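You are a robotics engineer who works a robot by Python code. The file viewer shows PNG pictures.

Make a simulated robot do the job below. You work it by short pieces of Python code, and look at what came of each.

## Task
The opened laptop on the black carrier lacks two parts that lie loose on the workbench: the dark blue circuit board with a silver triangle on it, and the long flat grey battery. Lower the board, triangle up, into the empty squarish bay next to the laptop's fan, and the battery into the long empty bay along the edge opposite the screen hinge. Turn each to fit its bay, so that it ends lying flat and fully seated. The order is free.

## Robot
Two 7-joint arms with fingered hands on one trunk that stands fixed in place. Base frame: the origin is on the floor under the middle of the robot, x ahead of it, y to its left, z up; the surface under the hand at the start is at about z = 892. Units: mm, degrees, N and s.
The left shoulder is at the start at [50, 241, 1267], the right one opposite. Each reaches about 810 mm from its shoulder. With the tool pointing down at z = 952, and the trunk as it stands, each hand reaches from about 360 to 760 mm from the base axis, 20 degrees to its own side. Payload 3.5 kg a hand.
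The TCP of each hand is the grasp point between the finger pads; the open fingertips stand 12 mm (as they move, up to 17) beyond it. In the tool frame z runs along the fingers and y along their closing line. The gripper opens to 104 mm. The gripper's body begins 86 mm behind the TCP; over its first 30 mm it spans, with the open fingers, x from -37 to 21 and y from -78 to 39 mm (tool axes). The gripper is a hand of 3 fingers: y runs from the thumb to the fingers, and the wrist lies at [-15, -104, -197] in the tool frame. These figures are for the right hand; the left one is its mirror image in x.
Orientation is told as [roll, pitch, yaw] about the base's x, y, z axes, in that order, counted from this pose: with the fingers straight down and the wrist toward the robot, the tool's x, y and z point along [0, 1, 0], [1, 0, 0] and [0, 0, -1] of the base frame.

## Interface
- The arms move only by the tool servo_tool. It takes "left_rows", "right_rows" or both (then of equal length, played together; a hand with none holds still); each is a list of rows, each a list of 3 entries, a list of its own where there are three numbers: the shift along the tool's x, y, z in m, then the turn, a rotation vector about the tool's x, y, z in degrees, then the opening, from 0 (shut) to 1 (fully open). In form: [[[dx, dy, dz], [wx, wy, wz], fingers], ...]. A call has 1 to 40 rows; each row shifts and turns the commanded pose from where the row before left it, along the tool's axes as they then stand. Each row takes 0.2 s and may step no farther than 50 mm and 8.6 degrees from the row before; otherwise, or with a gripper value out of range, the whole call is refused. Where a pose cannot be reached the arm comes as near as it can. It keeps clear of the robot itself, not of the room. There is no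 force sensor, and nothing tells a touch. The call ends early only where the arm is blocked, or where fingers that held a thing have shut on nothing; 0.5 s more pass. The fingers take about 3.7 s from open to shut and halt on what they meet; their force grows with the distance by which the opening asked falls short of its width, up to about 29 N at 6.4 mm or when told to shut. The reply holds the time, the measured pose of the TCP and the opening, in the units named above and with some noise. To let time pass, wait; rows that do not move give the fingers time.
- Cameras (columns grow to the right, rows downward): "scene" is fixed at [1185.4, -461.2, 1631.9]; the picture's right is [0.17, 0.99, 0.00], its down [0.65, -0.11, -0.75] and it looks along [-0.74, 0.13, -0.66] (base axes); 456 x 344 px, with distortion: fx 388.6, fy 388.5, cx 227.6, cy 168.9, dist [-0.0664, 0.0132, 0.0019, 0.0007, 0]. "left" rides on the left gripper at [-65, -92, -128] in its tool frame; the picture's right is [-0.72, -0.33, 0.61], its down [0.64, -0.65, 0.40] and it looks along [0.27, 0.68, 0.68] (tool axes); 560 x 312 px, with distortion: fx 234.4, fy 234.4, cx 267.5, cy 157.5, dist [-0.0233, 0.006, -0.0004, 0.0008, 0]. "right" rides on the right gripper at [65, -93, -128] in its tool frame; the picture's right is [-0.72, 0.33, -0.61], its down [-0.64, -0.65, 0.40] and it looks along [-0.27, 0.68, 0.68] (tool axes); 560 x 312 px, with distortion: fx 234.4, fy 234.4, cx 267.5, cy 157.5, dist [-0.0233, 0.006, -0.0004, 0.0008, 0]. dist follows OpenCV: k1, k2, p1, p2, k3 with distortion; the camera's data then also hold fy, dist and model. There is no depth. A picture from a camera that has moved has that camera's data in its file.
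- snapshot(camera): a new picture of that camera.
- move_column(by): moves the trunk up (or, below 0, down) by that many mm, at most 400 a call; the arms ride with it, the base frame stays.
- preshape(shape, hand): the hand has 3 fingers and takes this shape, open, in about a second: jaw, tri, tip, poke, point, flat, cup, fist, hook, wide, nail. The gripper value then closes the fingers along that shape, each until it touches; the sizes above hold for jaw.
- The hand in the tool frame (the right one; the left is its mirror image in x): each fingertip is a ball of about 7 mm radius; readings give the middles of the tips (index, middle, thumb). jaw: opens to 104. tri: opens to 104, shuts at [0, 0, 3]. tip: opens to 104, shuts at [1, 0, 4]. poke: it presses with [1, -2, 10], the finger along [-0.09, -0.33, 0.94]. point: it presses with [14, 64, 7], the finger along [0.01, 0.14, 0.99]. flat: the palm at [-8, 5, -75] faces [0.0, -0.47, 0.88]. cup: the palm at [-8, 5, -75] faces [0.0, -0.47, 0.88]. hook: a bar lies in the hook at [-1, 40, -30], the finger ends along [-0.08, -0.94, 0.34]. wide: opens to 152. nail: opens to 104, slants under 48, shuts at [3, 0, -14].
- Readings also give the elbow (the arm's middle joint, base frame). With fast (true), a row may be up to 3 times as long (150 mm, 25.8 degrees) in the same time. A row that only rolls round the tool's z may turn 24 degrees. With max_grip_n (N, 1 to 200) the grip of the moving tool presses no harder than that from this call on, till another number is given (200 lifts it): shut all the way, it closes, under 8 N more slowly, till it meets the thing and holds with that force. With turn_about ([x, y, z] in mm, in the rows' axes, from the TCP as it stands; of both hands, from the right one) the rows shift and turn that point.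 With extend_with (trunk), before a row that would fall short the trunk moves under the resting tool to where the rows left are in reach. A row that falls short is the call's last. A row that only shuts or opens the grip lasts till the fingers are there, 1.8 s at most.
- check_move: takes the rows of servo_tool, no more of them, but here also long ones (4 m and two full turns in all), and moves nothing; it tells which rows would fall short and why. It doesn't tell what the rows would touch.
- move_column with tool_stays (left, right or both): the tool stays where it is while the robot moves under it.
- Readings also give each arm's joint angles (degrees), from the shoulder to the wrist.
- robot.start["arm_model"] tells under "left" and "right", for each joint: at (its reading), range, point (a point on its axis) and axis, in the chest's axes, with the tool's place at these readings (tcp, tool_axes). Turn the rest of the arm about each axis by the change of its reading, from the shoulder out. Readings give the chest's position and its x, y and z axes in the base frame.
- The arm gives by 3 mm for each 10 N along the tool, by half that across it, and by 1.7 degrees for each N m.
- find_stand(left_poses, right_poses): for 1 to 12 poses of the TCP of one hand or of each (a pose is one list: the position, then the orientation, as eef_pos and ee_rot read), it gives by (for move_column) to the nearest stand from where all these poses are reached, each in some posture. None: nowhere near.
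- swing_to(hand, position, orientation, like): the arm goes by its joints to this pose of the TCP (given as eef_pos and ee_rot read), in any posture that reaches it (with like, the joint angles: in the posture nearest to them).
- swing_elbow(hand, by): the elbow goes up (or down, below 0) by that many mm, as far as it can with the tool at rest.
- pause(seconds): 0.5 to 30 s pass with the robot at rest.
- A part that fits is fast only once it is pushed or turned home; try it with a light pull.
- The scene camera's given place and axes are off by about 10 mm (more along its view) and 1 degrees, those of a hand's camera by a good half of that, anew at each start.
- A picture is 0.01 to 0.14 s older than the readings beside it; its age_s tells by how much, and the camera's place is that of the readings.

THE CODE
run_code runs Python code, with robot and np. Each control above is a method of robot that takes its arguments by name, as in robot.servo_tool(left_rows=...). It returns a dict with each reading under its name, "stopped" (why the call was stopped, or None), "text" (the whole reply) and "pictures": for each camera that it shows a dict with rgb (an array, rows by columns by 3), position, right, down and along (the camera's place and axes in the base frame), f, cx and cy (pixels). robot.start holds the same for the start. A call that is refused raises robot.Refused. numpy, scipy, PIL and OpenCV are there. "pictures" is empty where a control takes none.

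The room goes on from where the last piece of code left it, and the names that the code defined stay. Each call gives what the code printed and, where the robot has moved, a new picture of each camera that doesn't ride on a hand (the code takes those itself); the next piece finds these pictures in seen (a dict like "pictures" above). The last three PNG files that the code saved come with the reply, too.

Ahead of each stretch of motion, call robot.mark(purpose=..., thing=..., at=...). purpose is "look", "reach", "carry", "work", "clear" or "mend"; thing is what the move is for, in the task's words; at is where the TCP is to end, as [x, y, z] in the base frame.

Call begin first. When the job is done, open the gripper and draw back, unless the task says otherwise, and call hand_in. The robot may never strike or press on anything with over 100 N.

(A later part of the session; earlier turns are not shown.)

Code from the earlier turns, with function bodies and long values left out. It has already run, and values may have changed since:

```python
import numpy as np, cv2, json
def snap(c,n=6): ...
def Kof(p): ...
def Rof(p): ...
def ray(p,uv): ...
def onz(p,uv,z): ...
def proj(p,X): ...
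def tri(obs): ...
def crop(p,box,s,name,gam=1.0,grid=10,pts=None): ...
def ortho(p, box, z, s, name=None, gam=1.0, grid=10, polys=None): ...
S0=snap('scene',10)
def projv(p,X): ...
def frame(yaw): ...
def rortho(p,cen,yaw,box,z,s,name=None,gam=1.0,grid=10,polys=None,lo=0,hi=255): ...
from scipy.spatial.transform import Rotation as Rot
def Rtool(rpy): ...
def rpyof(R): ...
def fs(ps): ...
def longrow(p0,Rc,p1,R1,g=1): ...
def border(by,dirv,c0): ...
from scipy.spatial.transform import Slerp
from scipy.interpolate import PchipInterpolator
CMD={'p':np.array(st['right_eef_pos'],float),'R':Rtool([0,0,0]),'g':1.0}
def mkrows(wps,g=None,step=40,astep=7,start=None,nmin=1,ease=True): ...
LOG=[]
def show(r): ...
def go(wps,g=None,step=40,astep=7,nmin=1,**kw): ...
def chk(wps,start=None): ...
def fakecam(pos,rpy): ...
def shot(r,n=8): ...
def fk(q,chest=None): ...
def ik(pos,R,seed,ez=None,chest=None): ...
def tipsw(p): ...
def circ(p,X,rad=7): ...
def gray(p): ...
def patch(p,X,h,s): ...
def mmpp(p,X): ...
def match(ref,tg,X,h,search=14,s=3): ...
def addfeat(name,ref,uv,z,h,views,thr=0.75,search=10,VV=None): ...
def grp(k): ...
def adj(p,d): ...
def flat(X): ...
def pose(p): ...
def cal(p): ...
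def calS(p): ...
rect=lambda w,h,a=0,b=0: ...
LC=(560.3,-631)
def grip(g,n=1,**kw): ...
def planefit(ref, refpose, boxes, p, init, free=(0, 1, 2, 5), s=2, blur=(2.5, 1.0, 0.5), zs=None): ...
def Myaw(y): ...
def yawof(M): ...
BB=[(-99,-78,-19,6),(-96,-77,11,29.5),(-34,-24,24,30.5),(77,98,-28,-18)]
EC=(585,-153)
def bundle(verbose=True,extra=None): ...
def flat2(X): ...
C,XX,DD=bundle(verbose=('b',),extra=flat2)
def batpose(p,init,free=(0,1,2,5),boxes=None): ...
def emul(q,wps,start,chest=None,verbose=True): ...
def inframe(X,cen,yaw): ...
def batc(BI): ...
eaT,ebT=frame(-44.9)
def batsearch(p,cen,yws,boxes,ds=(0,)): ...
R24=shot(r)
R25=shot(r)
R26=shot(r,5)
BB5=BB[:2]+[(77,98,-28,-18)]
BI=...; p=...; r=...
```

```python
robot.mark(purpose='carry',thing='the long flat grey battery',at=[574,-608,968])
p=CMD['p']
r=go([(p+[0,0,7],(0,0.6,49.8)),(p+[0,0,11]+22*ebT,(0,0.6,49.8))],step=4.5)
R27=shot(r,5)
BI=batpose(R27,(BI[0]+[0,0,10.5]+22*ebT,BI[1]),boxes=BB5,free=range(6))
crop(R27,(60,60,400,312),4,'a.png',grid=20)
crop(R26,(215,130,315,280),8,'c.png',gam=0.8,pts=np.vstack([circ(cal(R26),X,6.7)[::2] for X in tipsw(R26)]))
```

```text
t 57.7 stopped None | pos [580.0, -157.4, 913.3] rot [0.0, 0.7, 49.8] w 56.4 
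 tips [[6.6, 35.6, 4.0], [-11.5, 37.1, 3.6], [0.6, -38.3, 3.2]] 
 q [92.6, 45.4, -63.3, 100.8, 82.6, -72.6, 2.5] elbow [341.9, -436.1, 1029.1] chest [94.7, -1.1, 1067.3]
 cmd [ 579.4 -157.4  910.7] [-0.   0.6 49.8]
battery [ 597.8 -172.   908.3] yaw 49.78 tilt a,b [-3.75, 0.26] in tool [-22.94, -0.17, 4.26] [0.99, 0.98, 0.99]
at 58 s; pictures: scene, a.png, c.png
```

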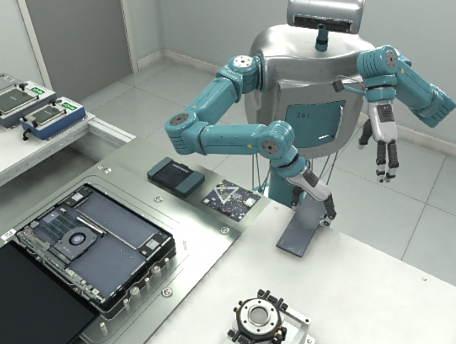

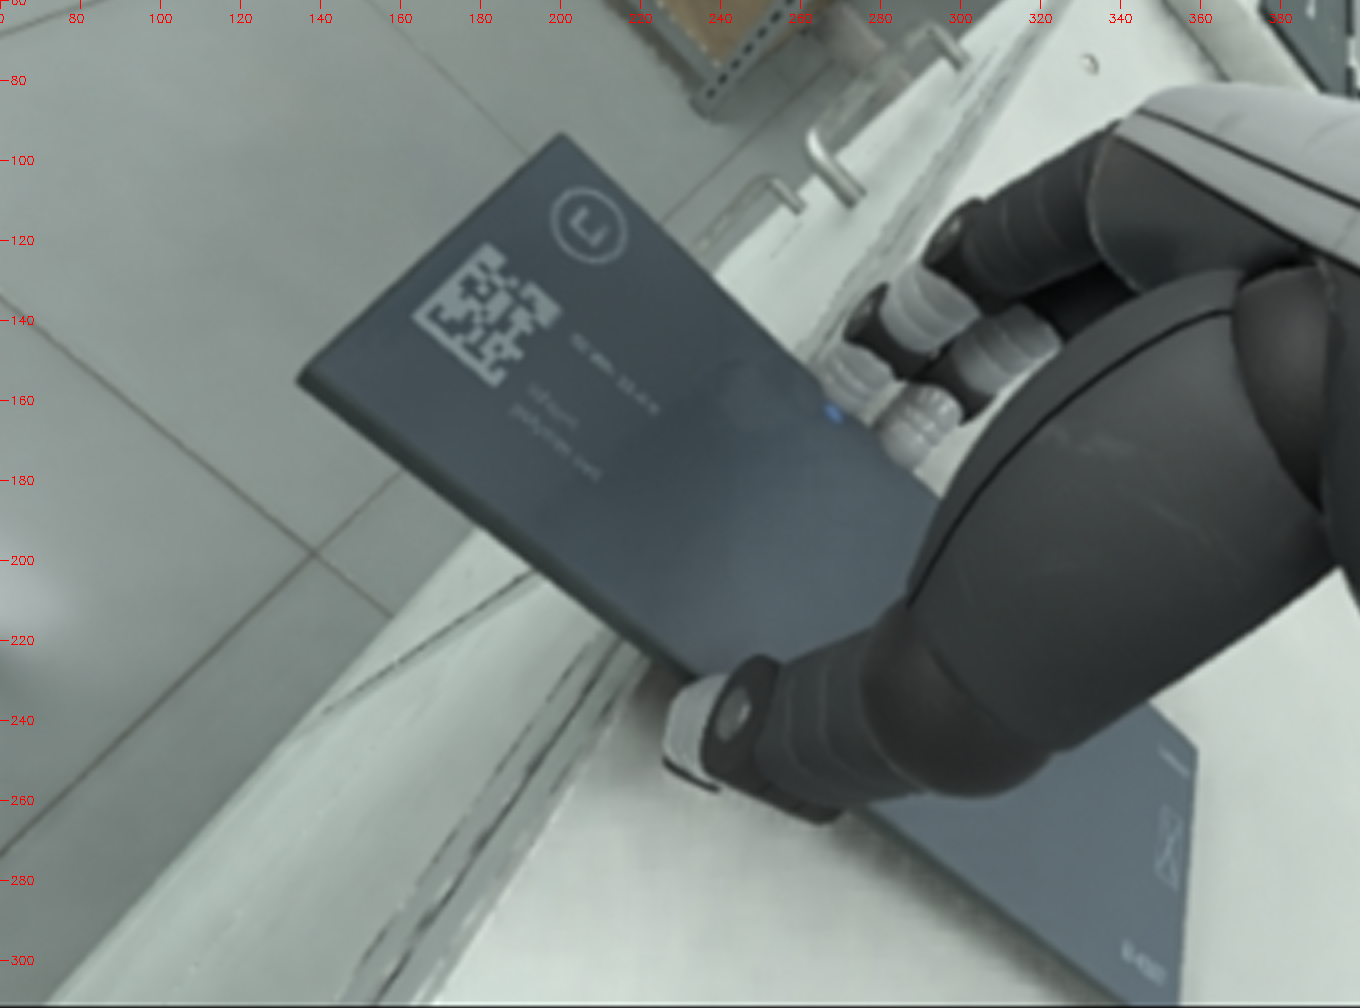

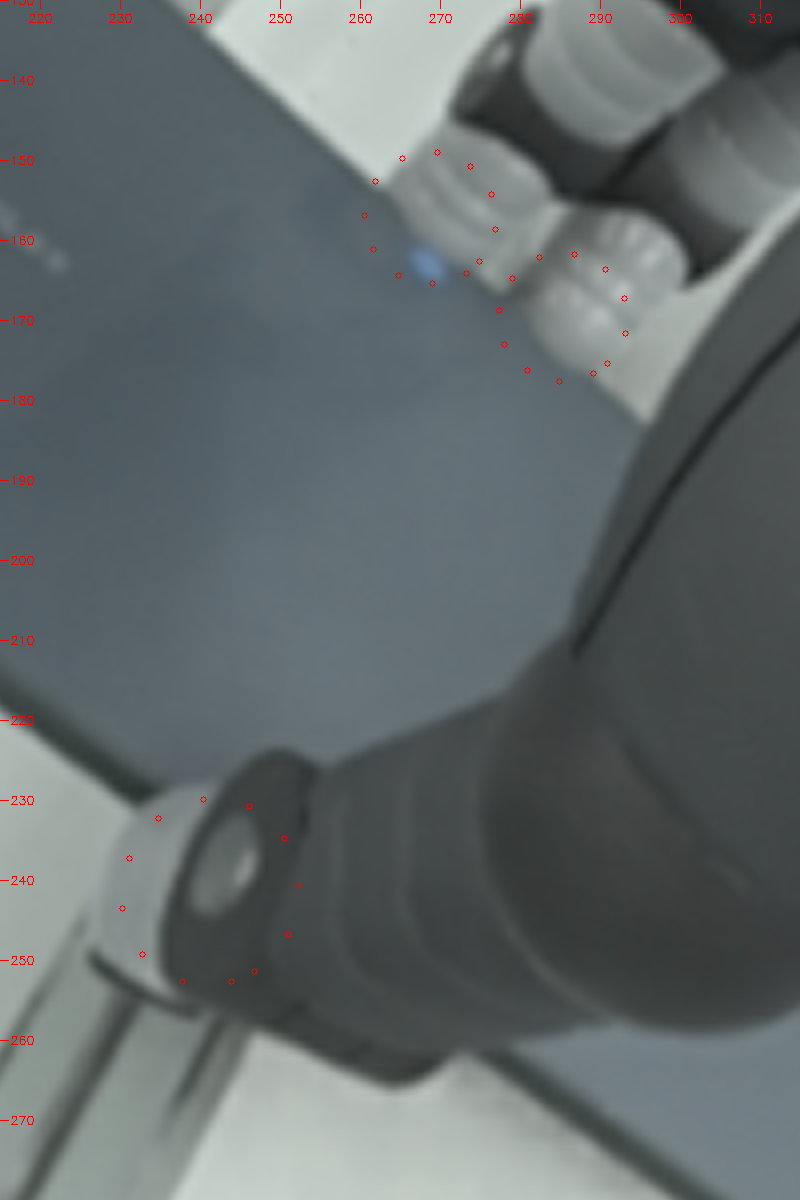

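```python
def intool(p,B): tt,R=pose(p);return R.T@(B[0]-tt),R.T@B[1]
def fromtool(p,T): tt,R=pose(p);return tt+R@T[0],R@T[1]
TB=intool(R27,BI)
r=go([((598,-235,940),(0,0.6,26))],step=20,astep=6)
R28=shot(r,5);BI=batpose(R28,fromtool(R28,TB),boxes=BB5,free=range(6));TB=intool(R28,BI)
chk([((600,-350,1000),(0,0,-5)),((580,-520,1010),(0,0,-35)),((572,-607,995),(0,0,-44.5)),((572,-607,965),(0,0,-44.5))])
```

```text
t 59.3 stopped None | pos [599.5, -235.9, 940.6] rot [0.2, 0.8, 26.3] w 56.3 
 tips [[6.6, 35.6, 4.0], [-9.3, 37.2, 4.5], [-0.2, -37.1, 3.2]] 
 q [96.6, 53.0, -63.3, 101.6, 76.1, -76.2, 20.1] elbow [315.8, -465.6, 1043.7] chest [94.5, 0.4, 1067.7]
 cmd [ 598. -235.  940.] [ 0.   0.6 26. ]
battery [ 610.3 -255.8  936.9] yaw 27.1 tilt a,b [-4.39, 0.13] in tool [-23.07, 0.11, 4.41] [0.99, 0.98, 0.99]
13 every row is in reach
right fingertips at the last pose, as now bent (base frame): [[604.0, -627.0, 962.0], [593.0, -640.0, 962.0], [547.0, -581.0, 963.0]]
at 59 s; pictures: scene
```

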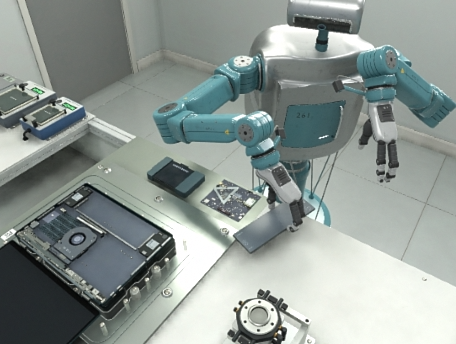

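```python
w=[((585,-350,1000),(0,0.6,-3)),((553,-490,1012),(0,0.6,-32)),((540,-568,1003),(0,0.6,-44.7))]
rows,_=mkrows(w,step=26,astep=6);tx=robot.check_move(right_rows=rows)['text'];print(tx[:80])
if tx.startswith('every'):
    r=go(w,step=26,astep=6)
    R29=shot(r,8);BI=batpose(R29,fromtool(R29,TB),boxes=BB5,free=range(6));TB=intool(R29,BI)
    S29=snap('scene')
    crop(R29,(0,0,560,312),3,'a.png',grid=20,gam=0.8)
    LY=-44.9
    rortho(cal(R29),LC,LY,(-170,170,-70,180),955,4,'b.png',gam=0.7,grid=20)
    rortho(calS(S0),LC,LY,(-170,170,-70,180),955,4,'c.png',gam=0.7,grid=20)
```

```text
every row is in reach
right fingertips at the last pose, as now bent (base frame
t 60.6 stopped stopped in row 5 (right hand): the held thing left the tool; the commanded pose is now the measured one | pos [591.5, -312.5, 989.9] rot [0.0, 0.7, 6.6] w 21.5 
 tips [[6.5, 17.5, 4.7], [-10.3, 22.4, 3.9], [1.4, -16.5, 3.1]] 
 q [101.3, 59.6, -60.4, 102.2, 73.1, -85.5, 32.3] elbow [290.0, -487.9, 1064.7] chest [94.5, 0.6, 1067.7]
 cmd [ 540. -568. 1003.] [  0.    0.6 -44.7]
battery [ 575.3 -337.5 1009.3] yaw 25.3 tilt a,b [-20.17, -17.72] in tool [-22.93, -20.69, -19.8] [0.44, 0.19, 0.72]
at 61 s; pictures: scene, a.png, b.png, c.png
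```

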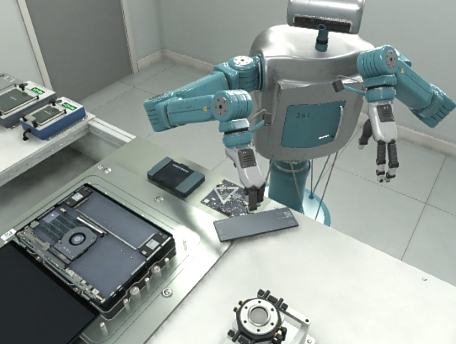

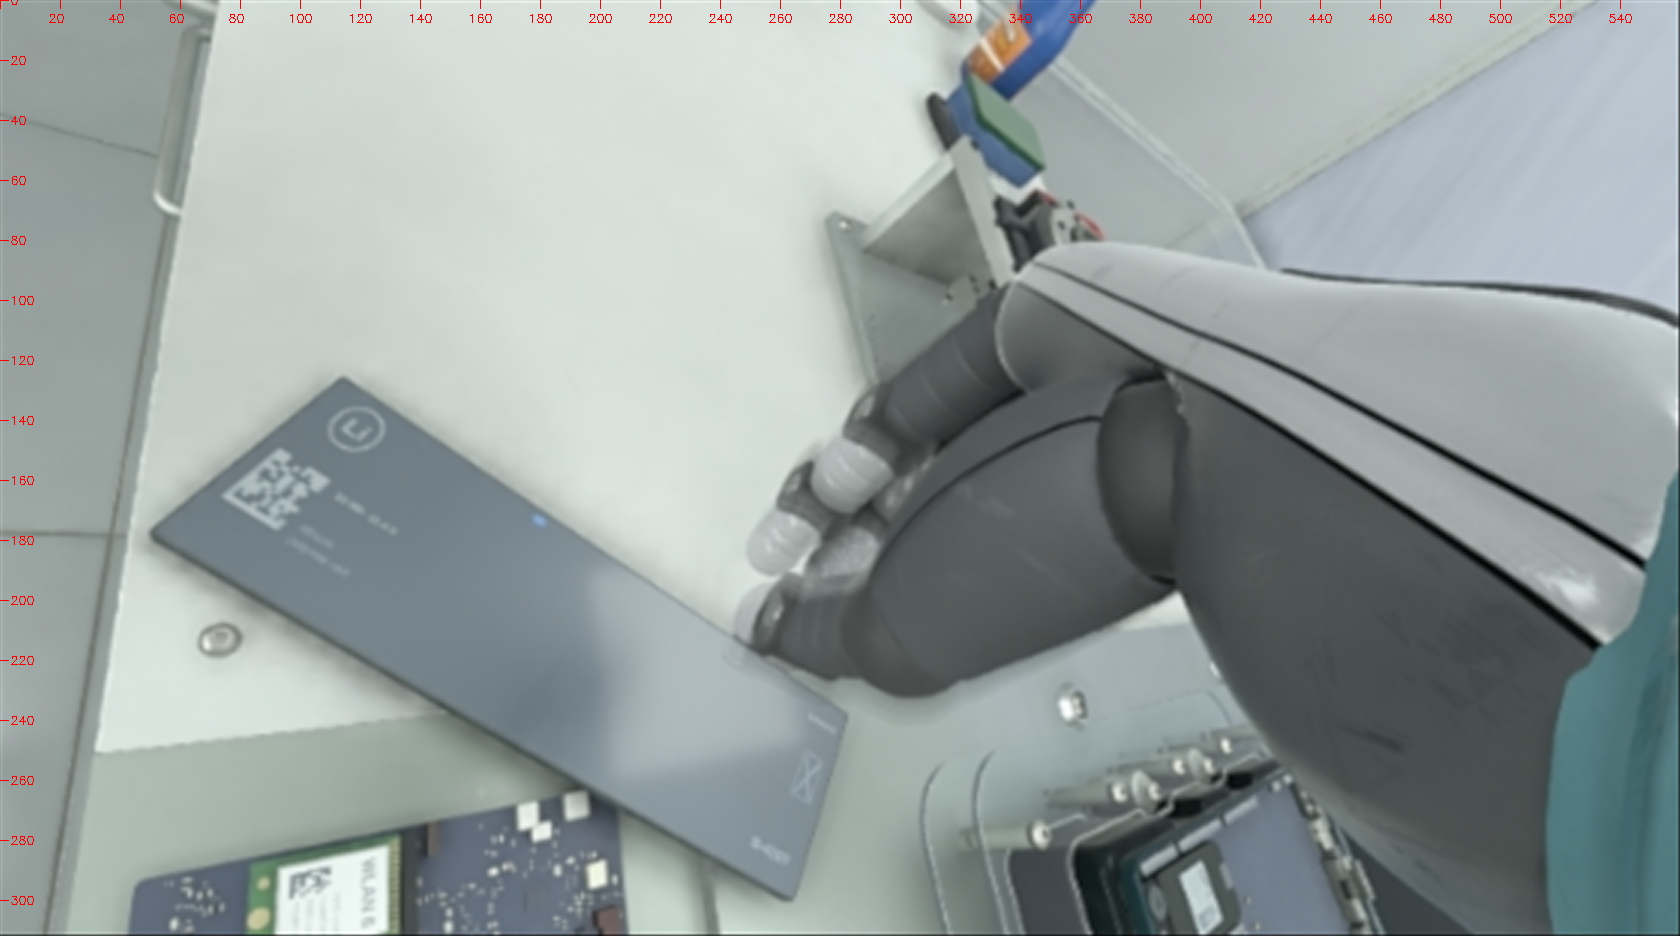

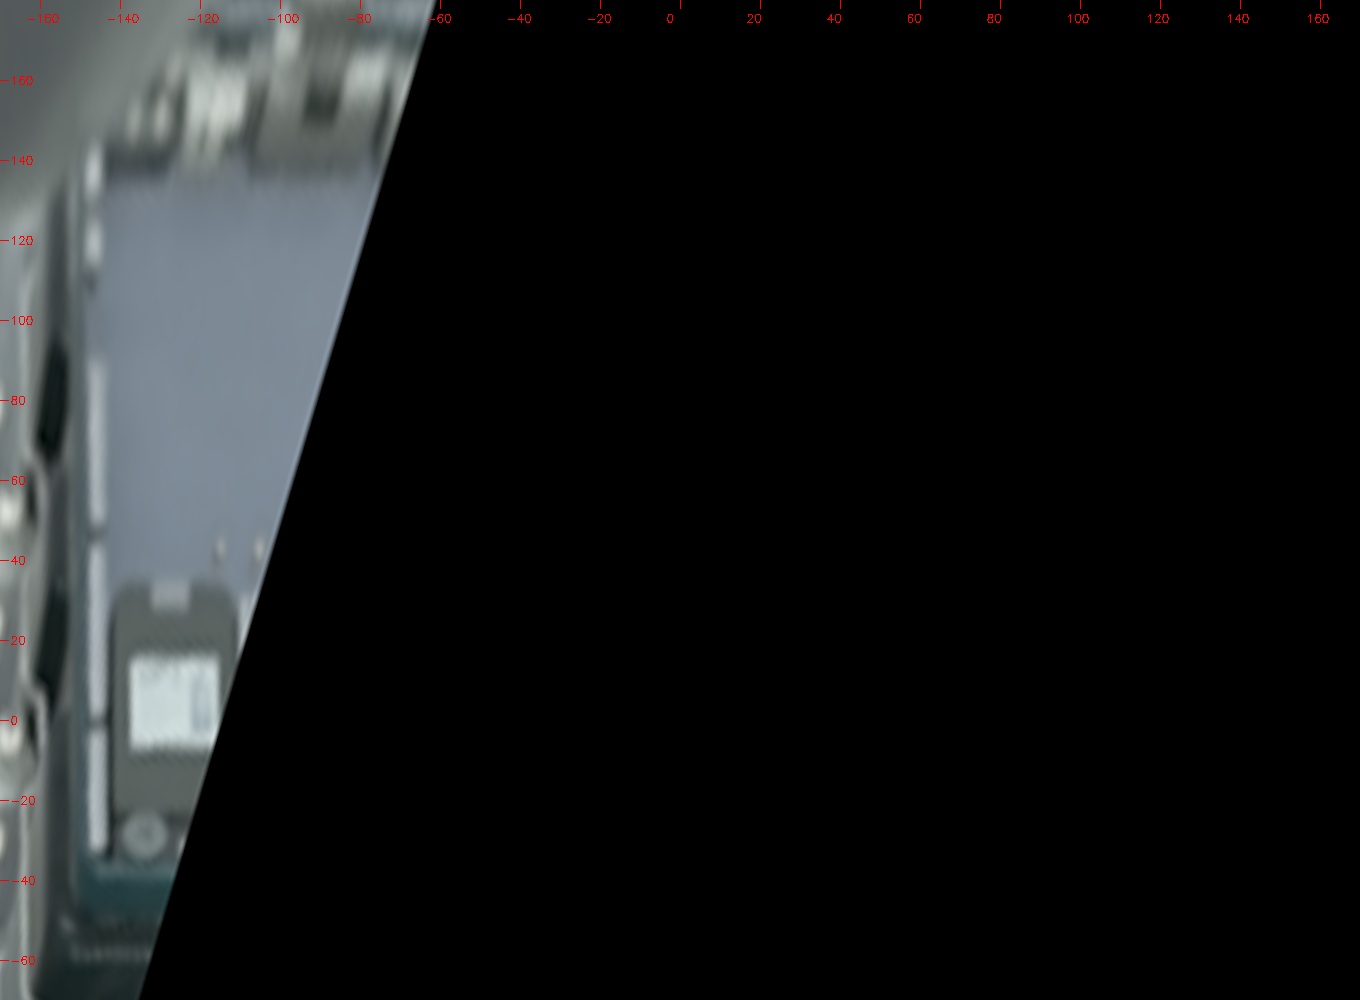

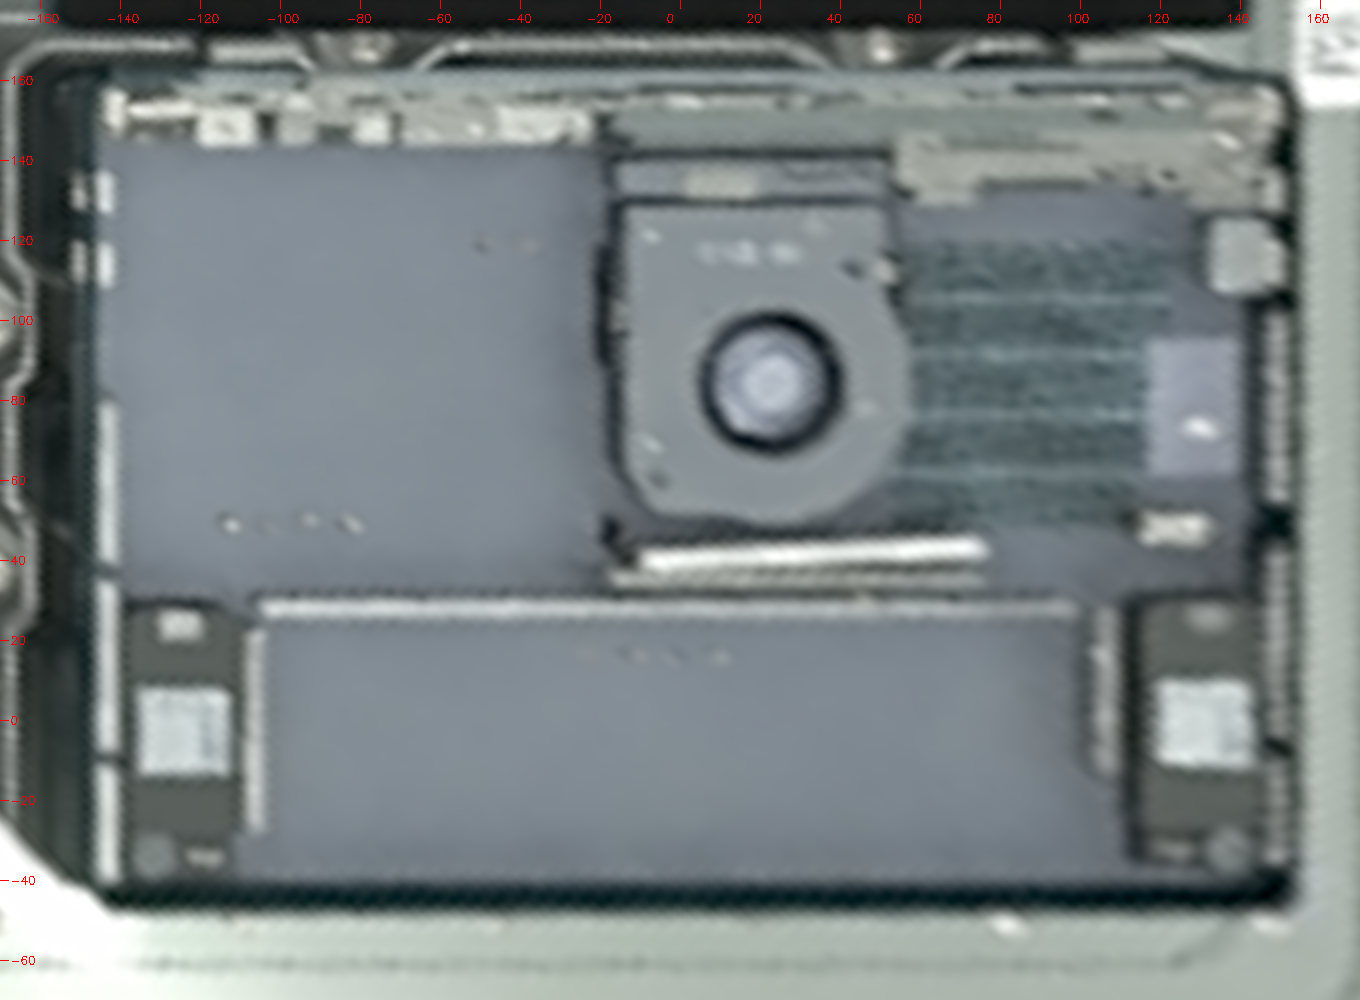

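```python
CMD.update(p=np.array(r['right_eef_pos']),R=Rtool(r['right_ee_rot']))
R30=shot(r,8);S30=snap('scene',8);L30=snap('left',8)
c=cal(R30)
uv=np.array([(50,176.8),(264,299),(282.5,238.3),(114.3,125)],float)
obj=np.array([(*q,0) for q in rect(201.7,63.8)])
ok,rv,tv=cv2.solvePnP(obj,uv,Kof(c),np.array(c['dist'],float),flags=cv2.SOLVEPNP_IPPE)
BI=(c['position']+Rof(c).T@tv.ravel(),Rof(c).T@cv2.Rodrigues(rv)[0]);print(BI)
BI=batpose(R30,BI,free=range(6));print(batc(BI))
brd=np.array([XX[f'brd{i}'] for i in range(4)])
yb=yawof(BI[1])
rortho(c,BI[0],yb,(-130,130,-110,80),900,5,'a.png',polys=[inframe(batc(BI),BI[0],yb)])
rortho(calS(S30),BI[0],yb,(-130,170,-200,80),893,4,'b.png',polys=[inframe(batc(BI),BI[0],yb),inframe(brd,BI[0],yb)])
crop(L30,(380,0,560,160),7,'c.png')
```

```text
(array([ 584.1, -293.1,  904.1]), array([[ 0.1,  1. , -0. ],
       [-1. ,  0.1,  0.1],
       [ 0.1,  0. ,  1. ]]))
battery [ 583.9 -293.2  904.7] yaw 8.26 tilt a,b [4.23, 0.08] in tool [20.0, -5.98, 84.62] [1.0, 0.98, 0.98, 0.99]
[[ 537.9 -198.3  897.2]
 [ 566.8 -397.4  912.1]
 [ 629.9 -388.2  912.2]
 [ 601.  -189.1  897.3]]
at 61 s; pictures: a.png, b.png, c.png
```

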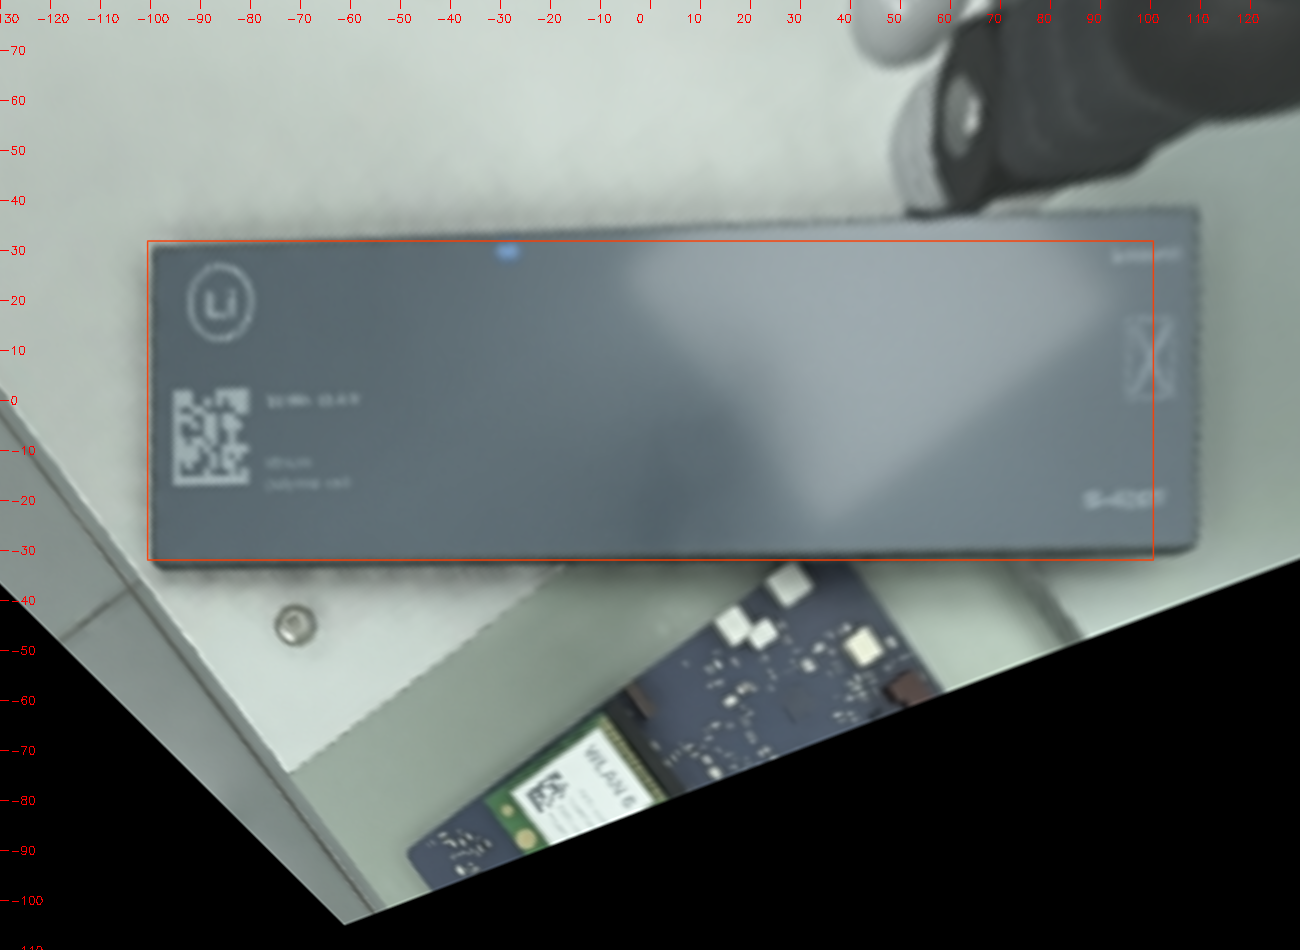

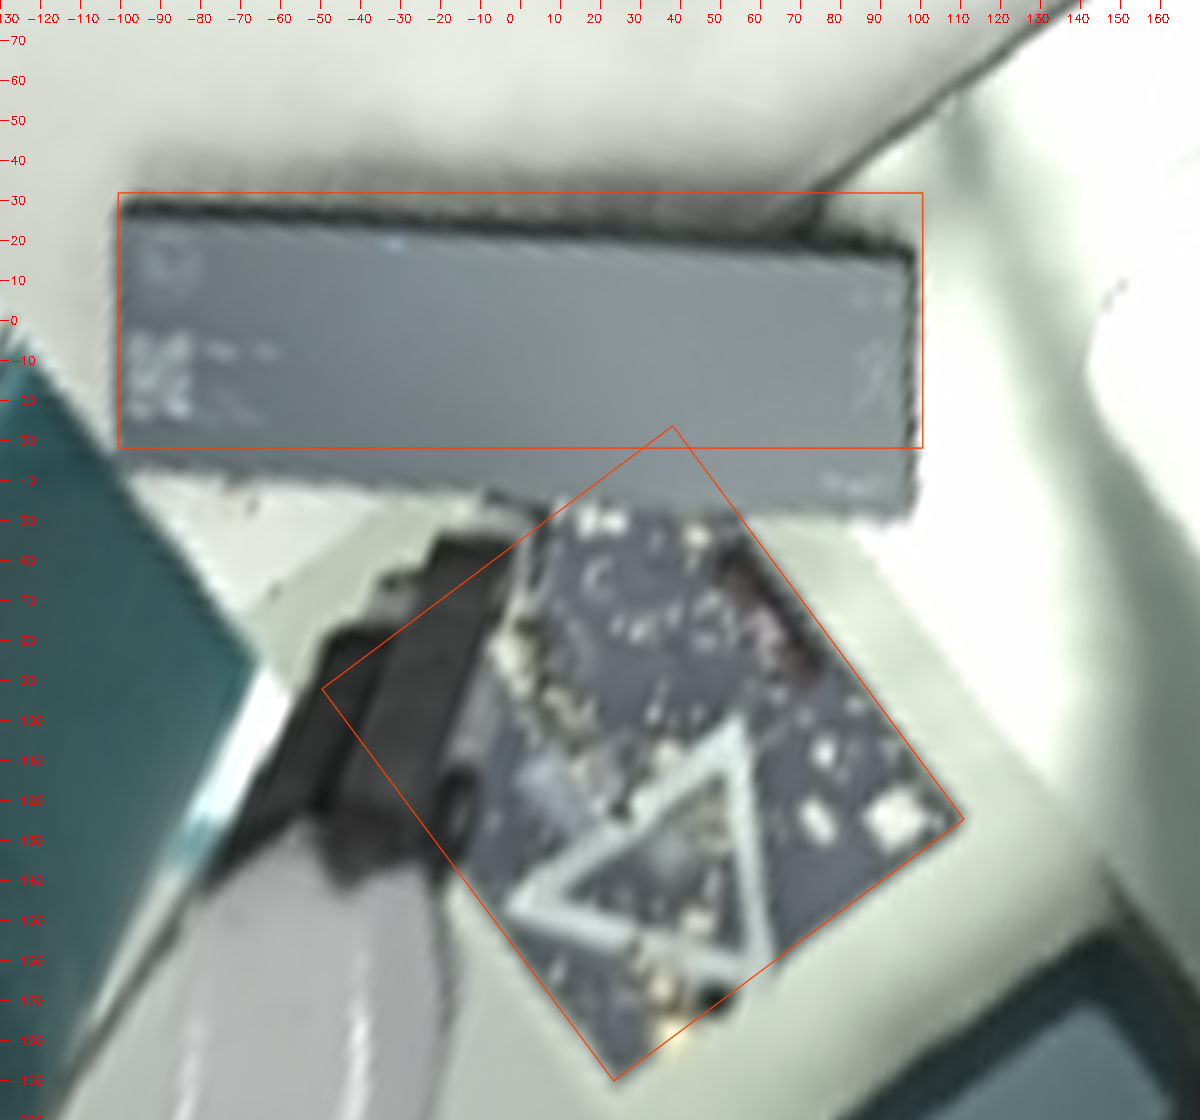

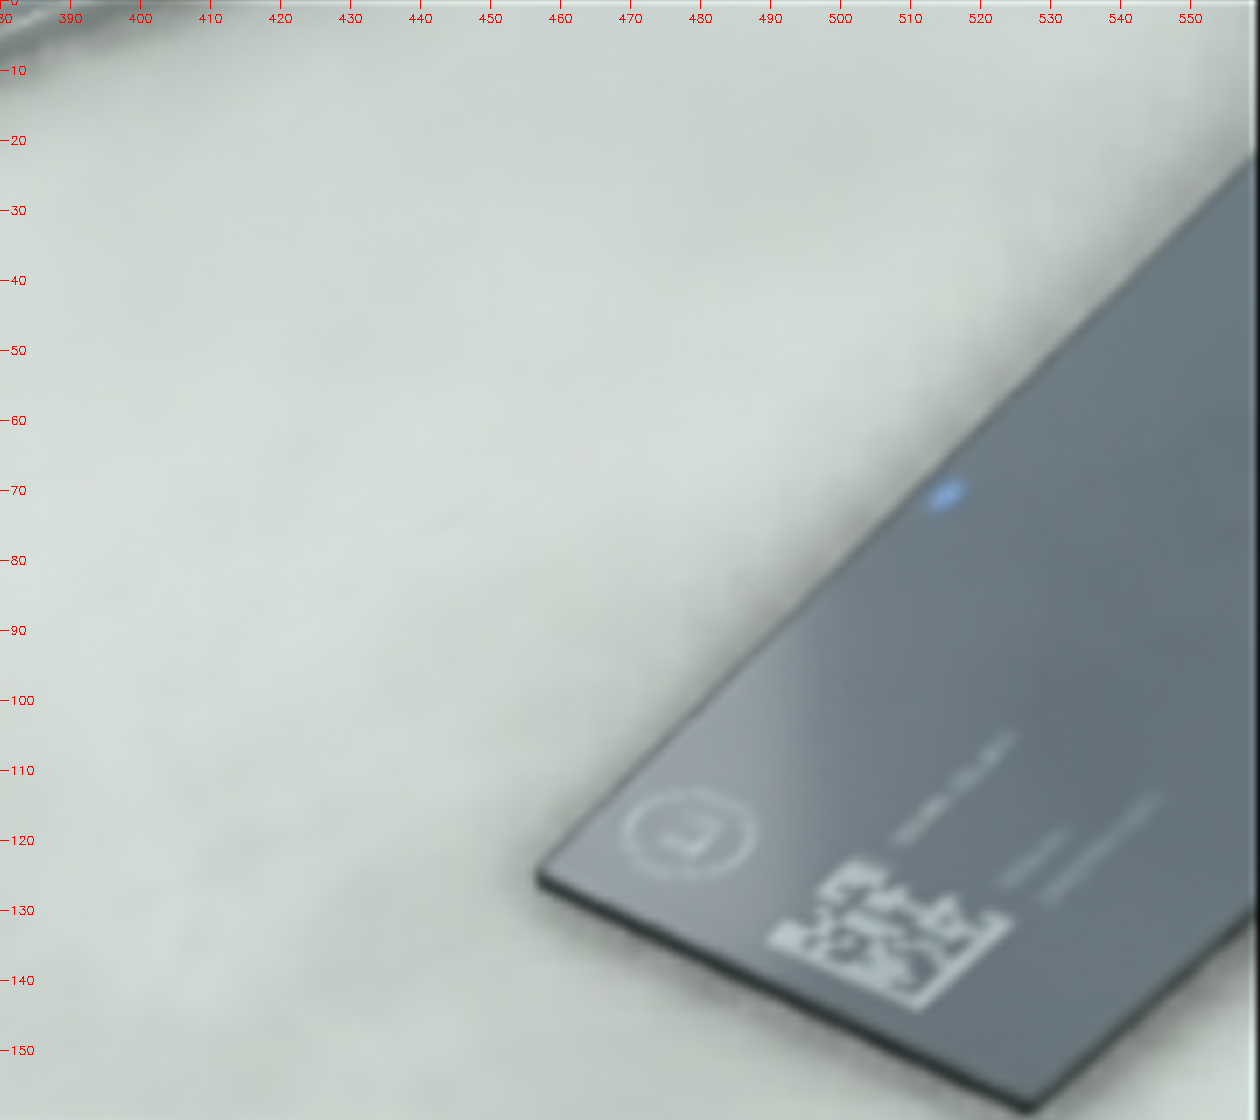

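```python
FL=np.diag([-1,1,-1.])
Rg=BI[1]@FL@Rot.from_rotvec([0.9,0,0],degrees=True).as_matrix()
pg=BI[0]+np.array([0,0,0.4])-Rg@np.array([-1.3,-0.3,1.2]);print(pg,rpyof(Rg))
robot.mark(purpose='mend',thing='the long flat grey battery',at=[float(x) for x in pg])
r=go([(pg+[0,0,22],Rg)],g=0.72,nmin=11)
R31=shot(r,6);BI=batpose(R31,BI,free=range(6));TB=intool(R31,BI)
print(Rot.from_matrix(TB[1]@FL).as_rotvec(degrees=True), 'to go',BI[0]-pose(R31)[1]@np.array([-1.3,-0.3,1.2])-pose(R31)[0])
```

```text
[ 584.  -291.8  906.2] [-4.2  0.8  8.2]
t 63.7 stopped None | pos [583.9, -291.2, 927.3] rot [-4.0, 0.6, 8.0] w 76.2 
 tips [[6.1, 44.6, 4.2], [-11.2, 44.4, 3.6], [-0.1, -46.7, 3.6]] 
 q [94.5, 60.0, -63.7, 110.0, 64.8, -81.6, 37.4] elbow [287.6, -490.5, 1040.8] chest [94.4, 0.4, 1067.7]
 cmd [ 584.  -291.8  928.2] [-4.2  0.8  8.2]
battery [ 583.  -294.2  904.8] yaw 8.11 tilt a,b [4.21, -0.05] in tool [0.66, -2.14, 23.11] [1.0, 0.98, 0.97, 0.99]
[-0.7 -0.3 -0.1] to go [ -2.1   0.2 -22. ]
at 64 s; pictures: scene
```

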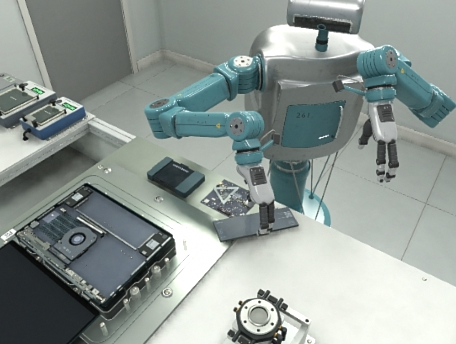

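```python
r=go([(CMD['p']+[-1.8,0.2,-22.3],CMD['R'])],step=6)
R32=shot(r,5);BI=batpose(R32,BI,free=range(6));TB=intool(R32,BI)
if abs(TB[0][2]-1.2)<0.9 and abs(TB[0][1]+0.3)<2 and abs(TB[0][0]+1.3)<2.5:
    r=grip(0.0,max_grip_n=13)
    R33=shot(r,5);BI=batpose(R33,BI,free=range(6));TB=intool(R33,BI)
    robot.mark(purpose='carry',thing='the long flat grey battery',at=[557,-624,966])
    r=go([(CMD['p']+[4,0,16],(-2,0.8,8))],step=4)
    R34=shot(r,5);BI=batpose(R34,fromtool(R34,TB),free=range(6));TB=intool(R34,BI)
    print(Rot.from_matrix(TB[1]@FL).as_rotvec(degrees=True))
    crop(R34,(60,60,400,312),4,'a.png',grid=20)
```

```text
t 65.2 stopped None | pos [582.5, -292.3, 905.2] rot [-4.0, 0.6, 8.0] w 76.2 
 tips [[6.1, 44.6, 4.2], [-11.2, 44.4, 3.6], [-0.1, -46.7, 3.6]] 
 q [91.4, 60.8, -64.5, 111.3, 62.5, -78.9, 38.6] elbow [280.9, -491.8, 1035.9] chest [94.3, 0.4, 1067.7]
 cmd [ 582.2 -291.6  905.9] [-4.2  0.8  8.2]
battery [ 582.  -293.8  905.5] yaw 8.11 tilt a,b [4.23, -0.13] in tool [-1.78, -0.89, 0.04] [0.99, 0.98, 0.97, 0.98]
at 65 s; pictures: scene
```

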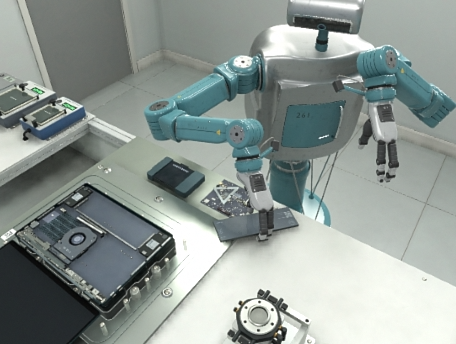

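```python
rows,e=mkrows([(CMD['p']+[0,0,0.8],CMD['R'])],g=0.0)
r=robot.servo_tool(right_rows=rows+[[[0,0,0],[0,0,0],0.0]]*4,max_grip_n=13);CMD.update(e);show(r)
R33=shot(r,5);BI=batpose(R33,BI,free=range(6));TB=intool(R33,BI)
robot.mark(purpose='carry',thing='the long flat grey battery',at=[557,-624,966])
r=go([(CMD['p']+[4,0,16],(-2,0.8,8))],step=4)
R34=shot(r,5);BI=batpose(R34,fromtool(R34,TB),free=range(6));TB=intool(R34,BI)
print(Rot.from_matrix(TB[1]@FL).as_rotvec(degrees=True))
crop(R34,(60,60,400,312),4,'a.png',grid=20)
```

```text
t 67.3 stopped None | pos [583.0, -290.4, 905.5] rot [-4.0, 0.6, 8.0] w 58.1 
 tips [[6.5, 35.7, 3.7], [-10.8, 36.1, 3.9], [-0.3, -39.0, 2.9]] 
 q [91.5, 60.8, -64.4, 111.3, 62.6, -78.9, 38.5] elbow [280.8, -491.9, 1033.3] chest [94.4, 0.4, 1067.7]
battery [ 582.3 -293.5  905.9] yaw 7.94 tilt a,b [4.18, 0.02] in tool [-1.41, -1.2, 0.52] [0.99, 0.98, 0.97, 0.98]
t 68.8 stopped None | pos [584.9, -289.7, 922.8] rot [-2.0, 0.5, 8.1] w 58.1 
 tips [[6.5, 35.7, 3.7], [-10.8, 36.1, 3.9], [1.4, -39.3, 2.8]] 
 q [92.9, 60.4, -62.7, 109.5, 65.7, -79.6, 37.2] elbow [284.1, -489.8, 1038.0] chest [94.5, 0.3, 1067.7]
 cmd [ 586.2 -291.6  922.7] [-2.   0.8  8. ]
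battery [ 585.1 -293.2  922.3] yaw 7.78 tilt a,b [0.74, -0.17] in tool [-1.36, -1.12, 0.81] [0.99, 0.98, 0.97, 0.99]
[-0.4  1.1  0.3]
at 69 s; pictures: scene, a.png
```

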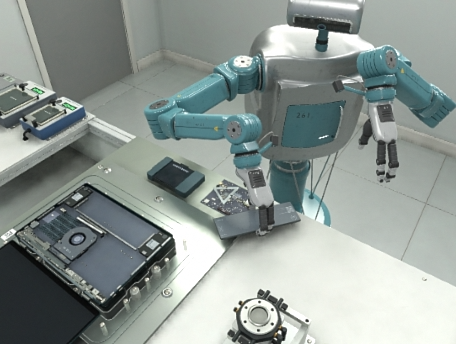

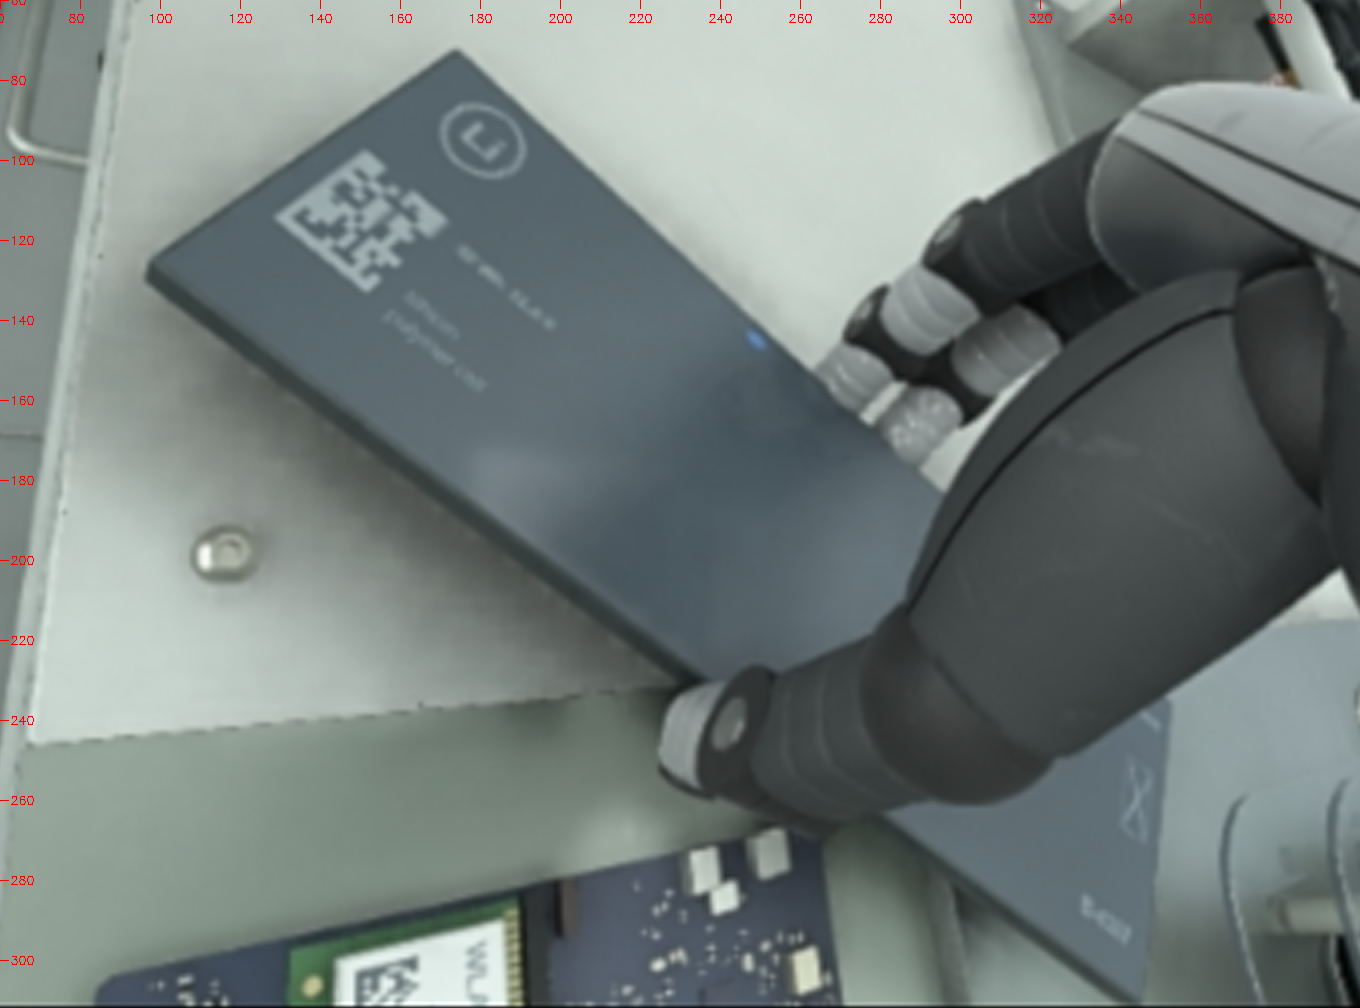

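```python
def mkrows(wps,g=None,step=40,astep=7,start=None,nmin=1,ease=True):
    s=start or CMD
    ps=[s['p']]+[np.array(w[0],float) for w in wps]
    Rs=[s['R']]+[(Rtool(w[1]) if np.shape(w[1])==(3,) else np.array(w[1])) for w in wps]
    L=[0]
    for i in range(1,len(ps)):
        L.append(L[-1]+max(np.linalg.norm(ps[i]-ps[i-1])/step,np.degrees(Rot.from_matrix(Rs[i-1].T@Rs[i]).magnitude())/astep,1e-6))
    L=np.array(L);k=int(min(4,L[-1]//1.5)) if ease else 0
    n=max(nmin,int(np.ceil(L[-1]))+k)
    w=np.ones(n)
    for i in range(k): w[i]=w[-1-i]=(i+1)/(k+1)
    tt=np.minimum(np.cumsum(w)/w.sum()*L[-1],L[-1])
    f=PchipInterpolator(L,np.array(ps));sl=Slerp(L,Rot.from_matrix(Rs))
    g1=s['g'] if g is None else g
    rows=[];p=s['p'];R=s['R']
    for t in tt:
        q=f(t);Q=sl(t).as_matrix()
        rows.append(longrow(p,R,q,Q,float(g1)));p=q;R=Q
    return rows,{'p':p,'R':R,'g':g1}
def go(wps,g=None,step=40,astep=7,nmin=1,**kw):
    rows,e=mkrows(wps,g,step,astep,nmin=nmin)
    tx=robot.check_move(right_rows=rows)['text']
    if not tx.startswith('every'): raise RuntimeError(tx)
    r=robot.servo_tool(right_rows=rows,**kw);CMD.update(e);LOG.append(r);show(r)
    if r['stopped']: CMD.update(p=np.array(r['right_eef_pos']),R=Rtool(r['right_ee_rot']))
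    print(' cmd',CMD['p'],rpyof(CMD['R']))
    return r
w=[((581,-322,970),(-1,0.5,3)),((560,-440,994),(-1,0.4,-22)),((524,-582,995),(-1,0.4,-44.7))]
r=go(w,step=15,astep=3)
R35=shot(r,8);BI=batpose(R35,fromtool(R35,TB),free=range(6));TB=intool(R35,BI)
S35=snap('scene')
crop(R35,(0,0,560,312),3,'a.png',grid=20,gam=0.8)
rortho(cal(R35),LC,LY,(-170,170,-70,180),957,4,'b.png',gam=0.7,grid=20);
```

```text
t 74.3 stopped None | pos [524.6, -581.5, 994.3] rot [-0.7, 0.5, -44.7] w 57.9 
 tips [[6.5, 35.7, 3.7], [-10.8, 36.1, 3.9], [-0.6, -39.1, 2.6]] 
 q [97.5, 79.9, -55.6, 90.6, 59.3, -93.6, 46.4] elbow [190.7, -533.0, 1069.1] chest [95.1, 0.5, 1069.3]
 cmd [ 524. -582.  995.] [ -1.    0.4 -44.7]
battery [ 522.9 -583.   993.9] yaw -44.85 tilt a,b [0.43, 0.26] in tool [-1.32, -1.07, 0.66] [0.96, 0.98, 0.96, 0.98]
at 74 s; pictures: scene, a.png, b.png
```

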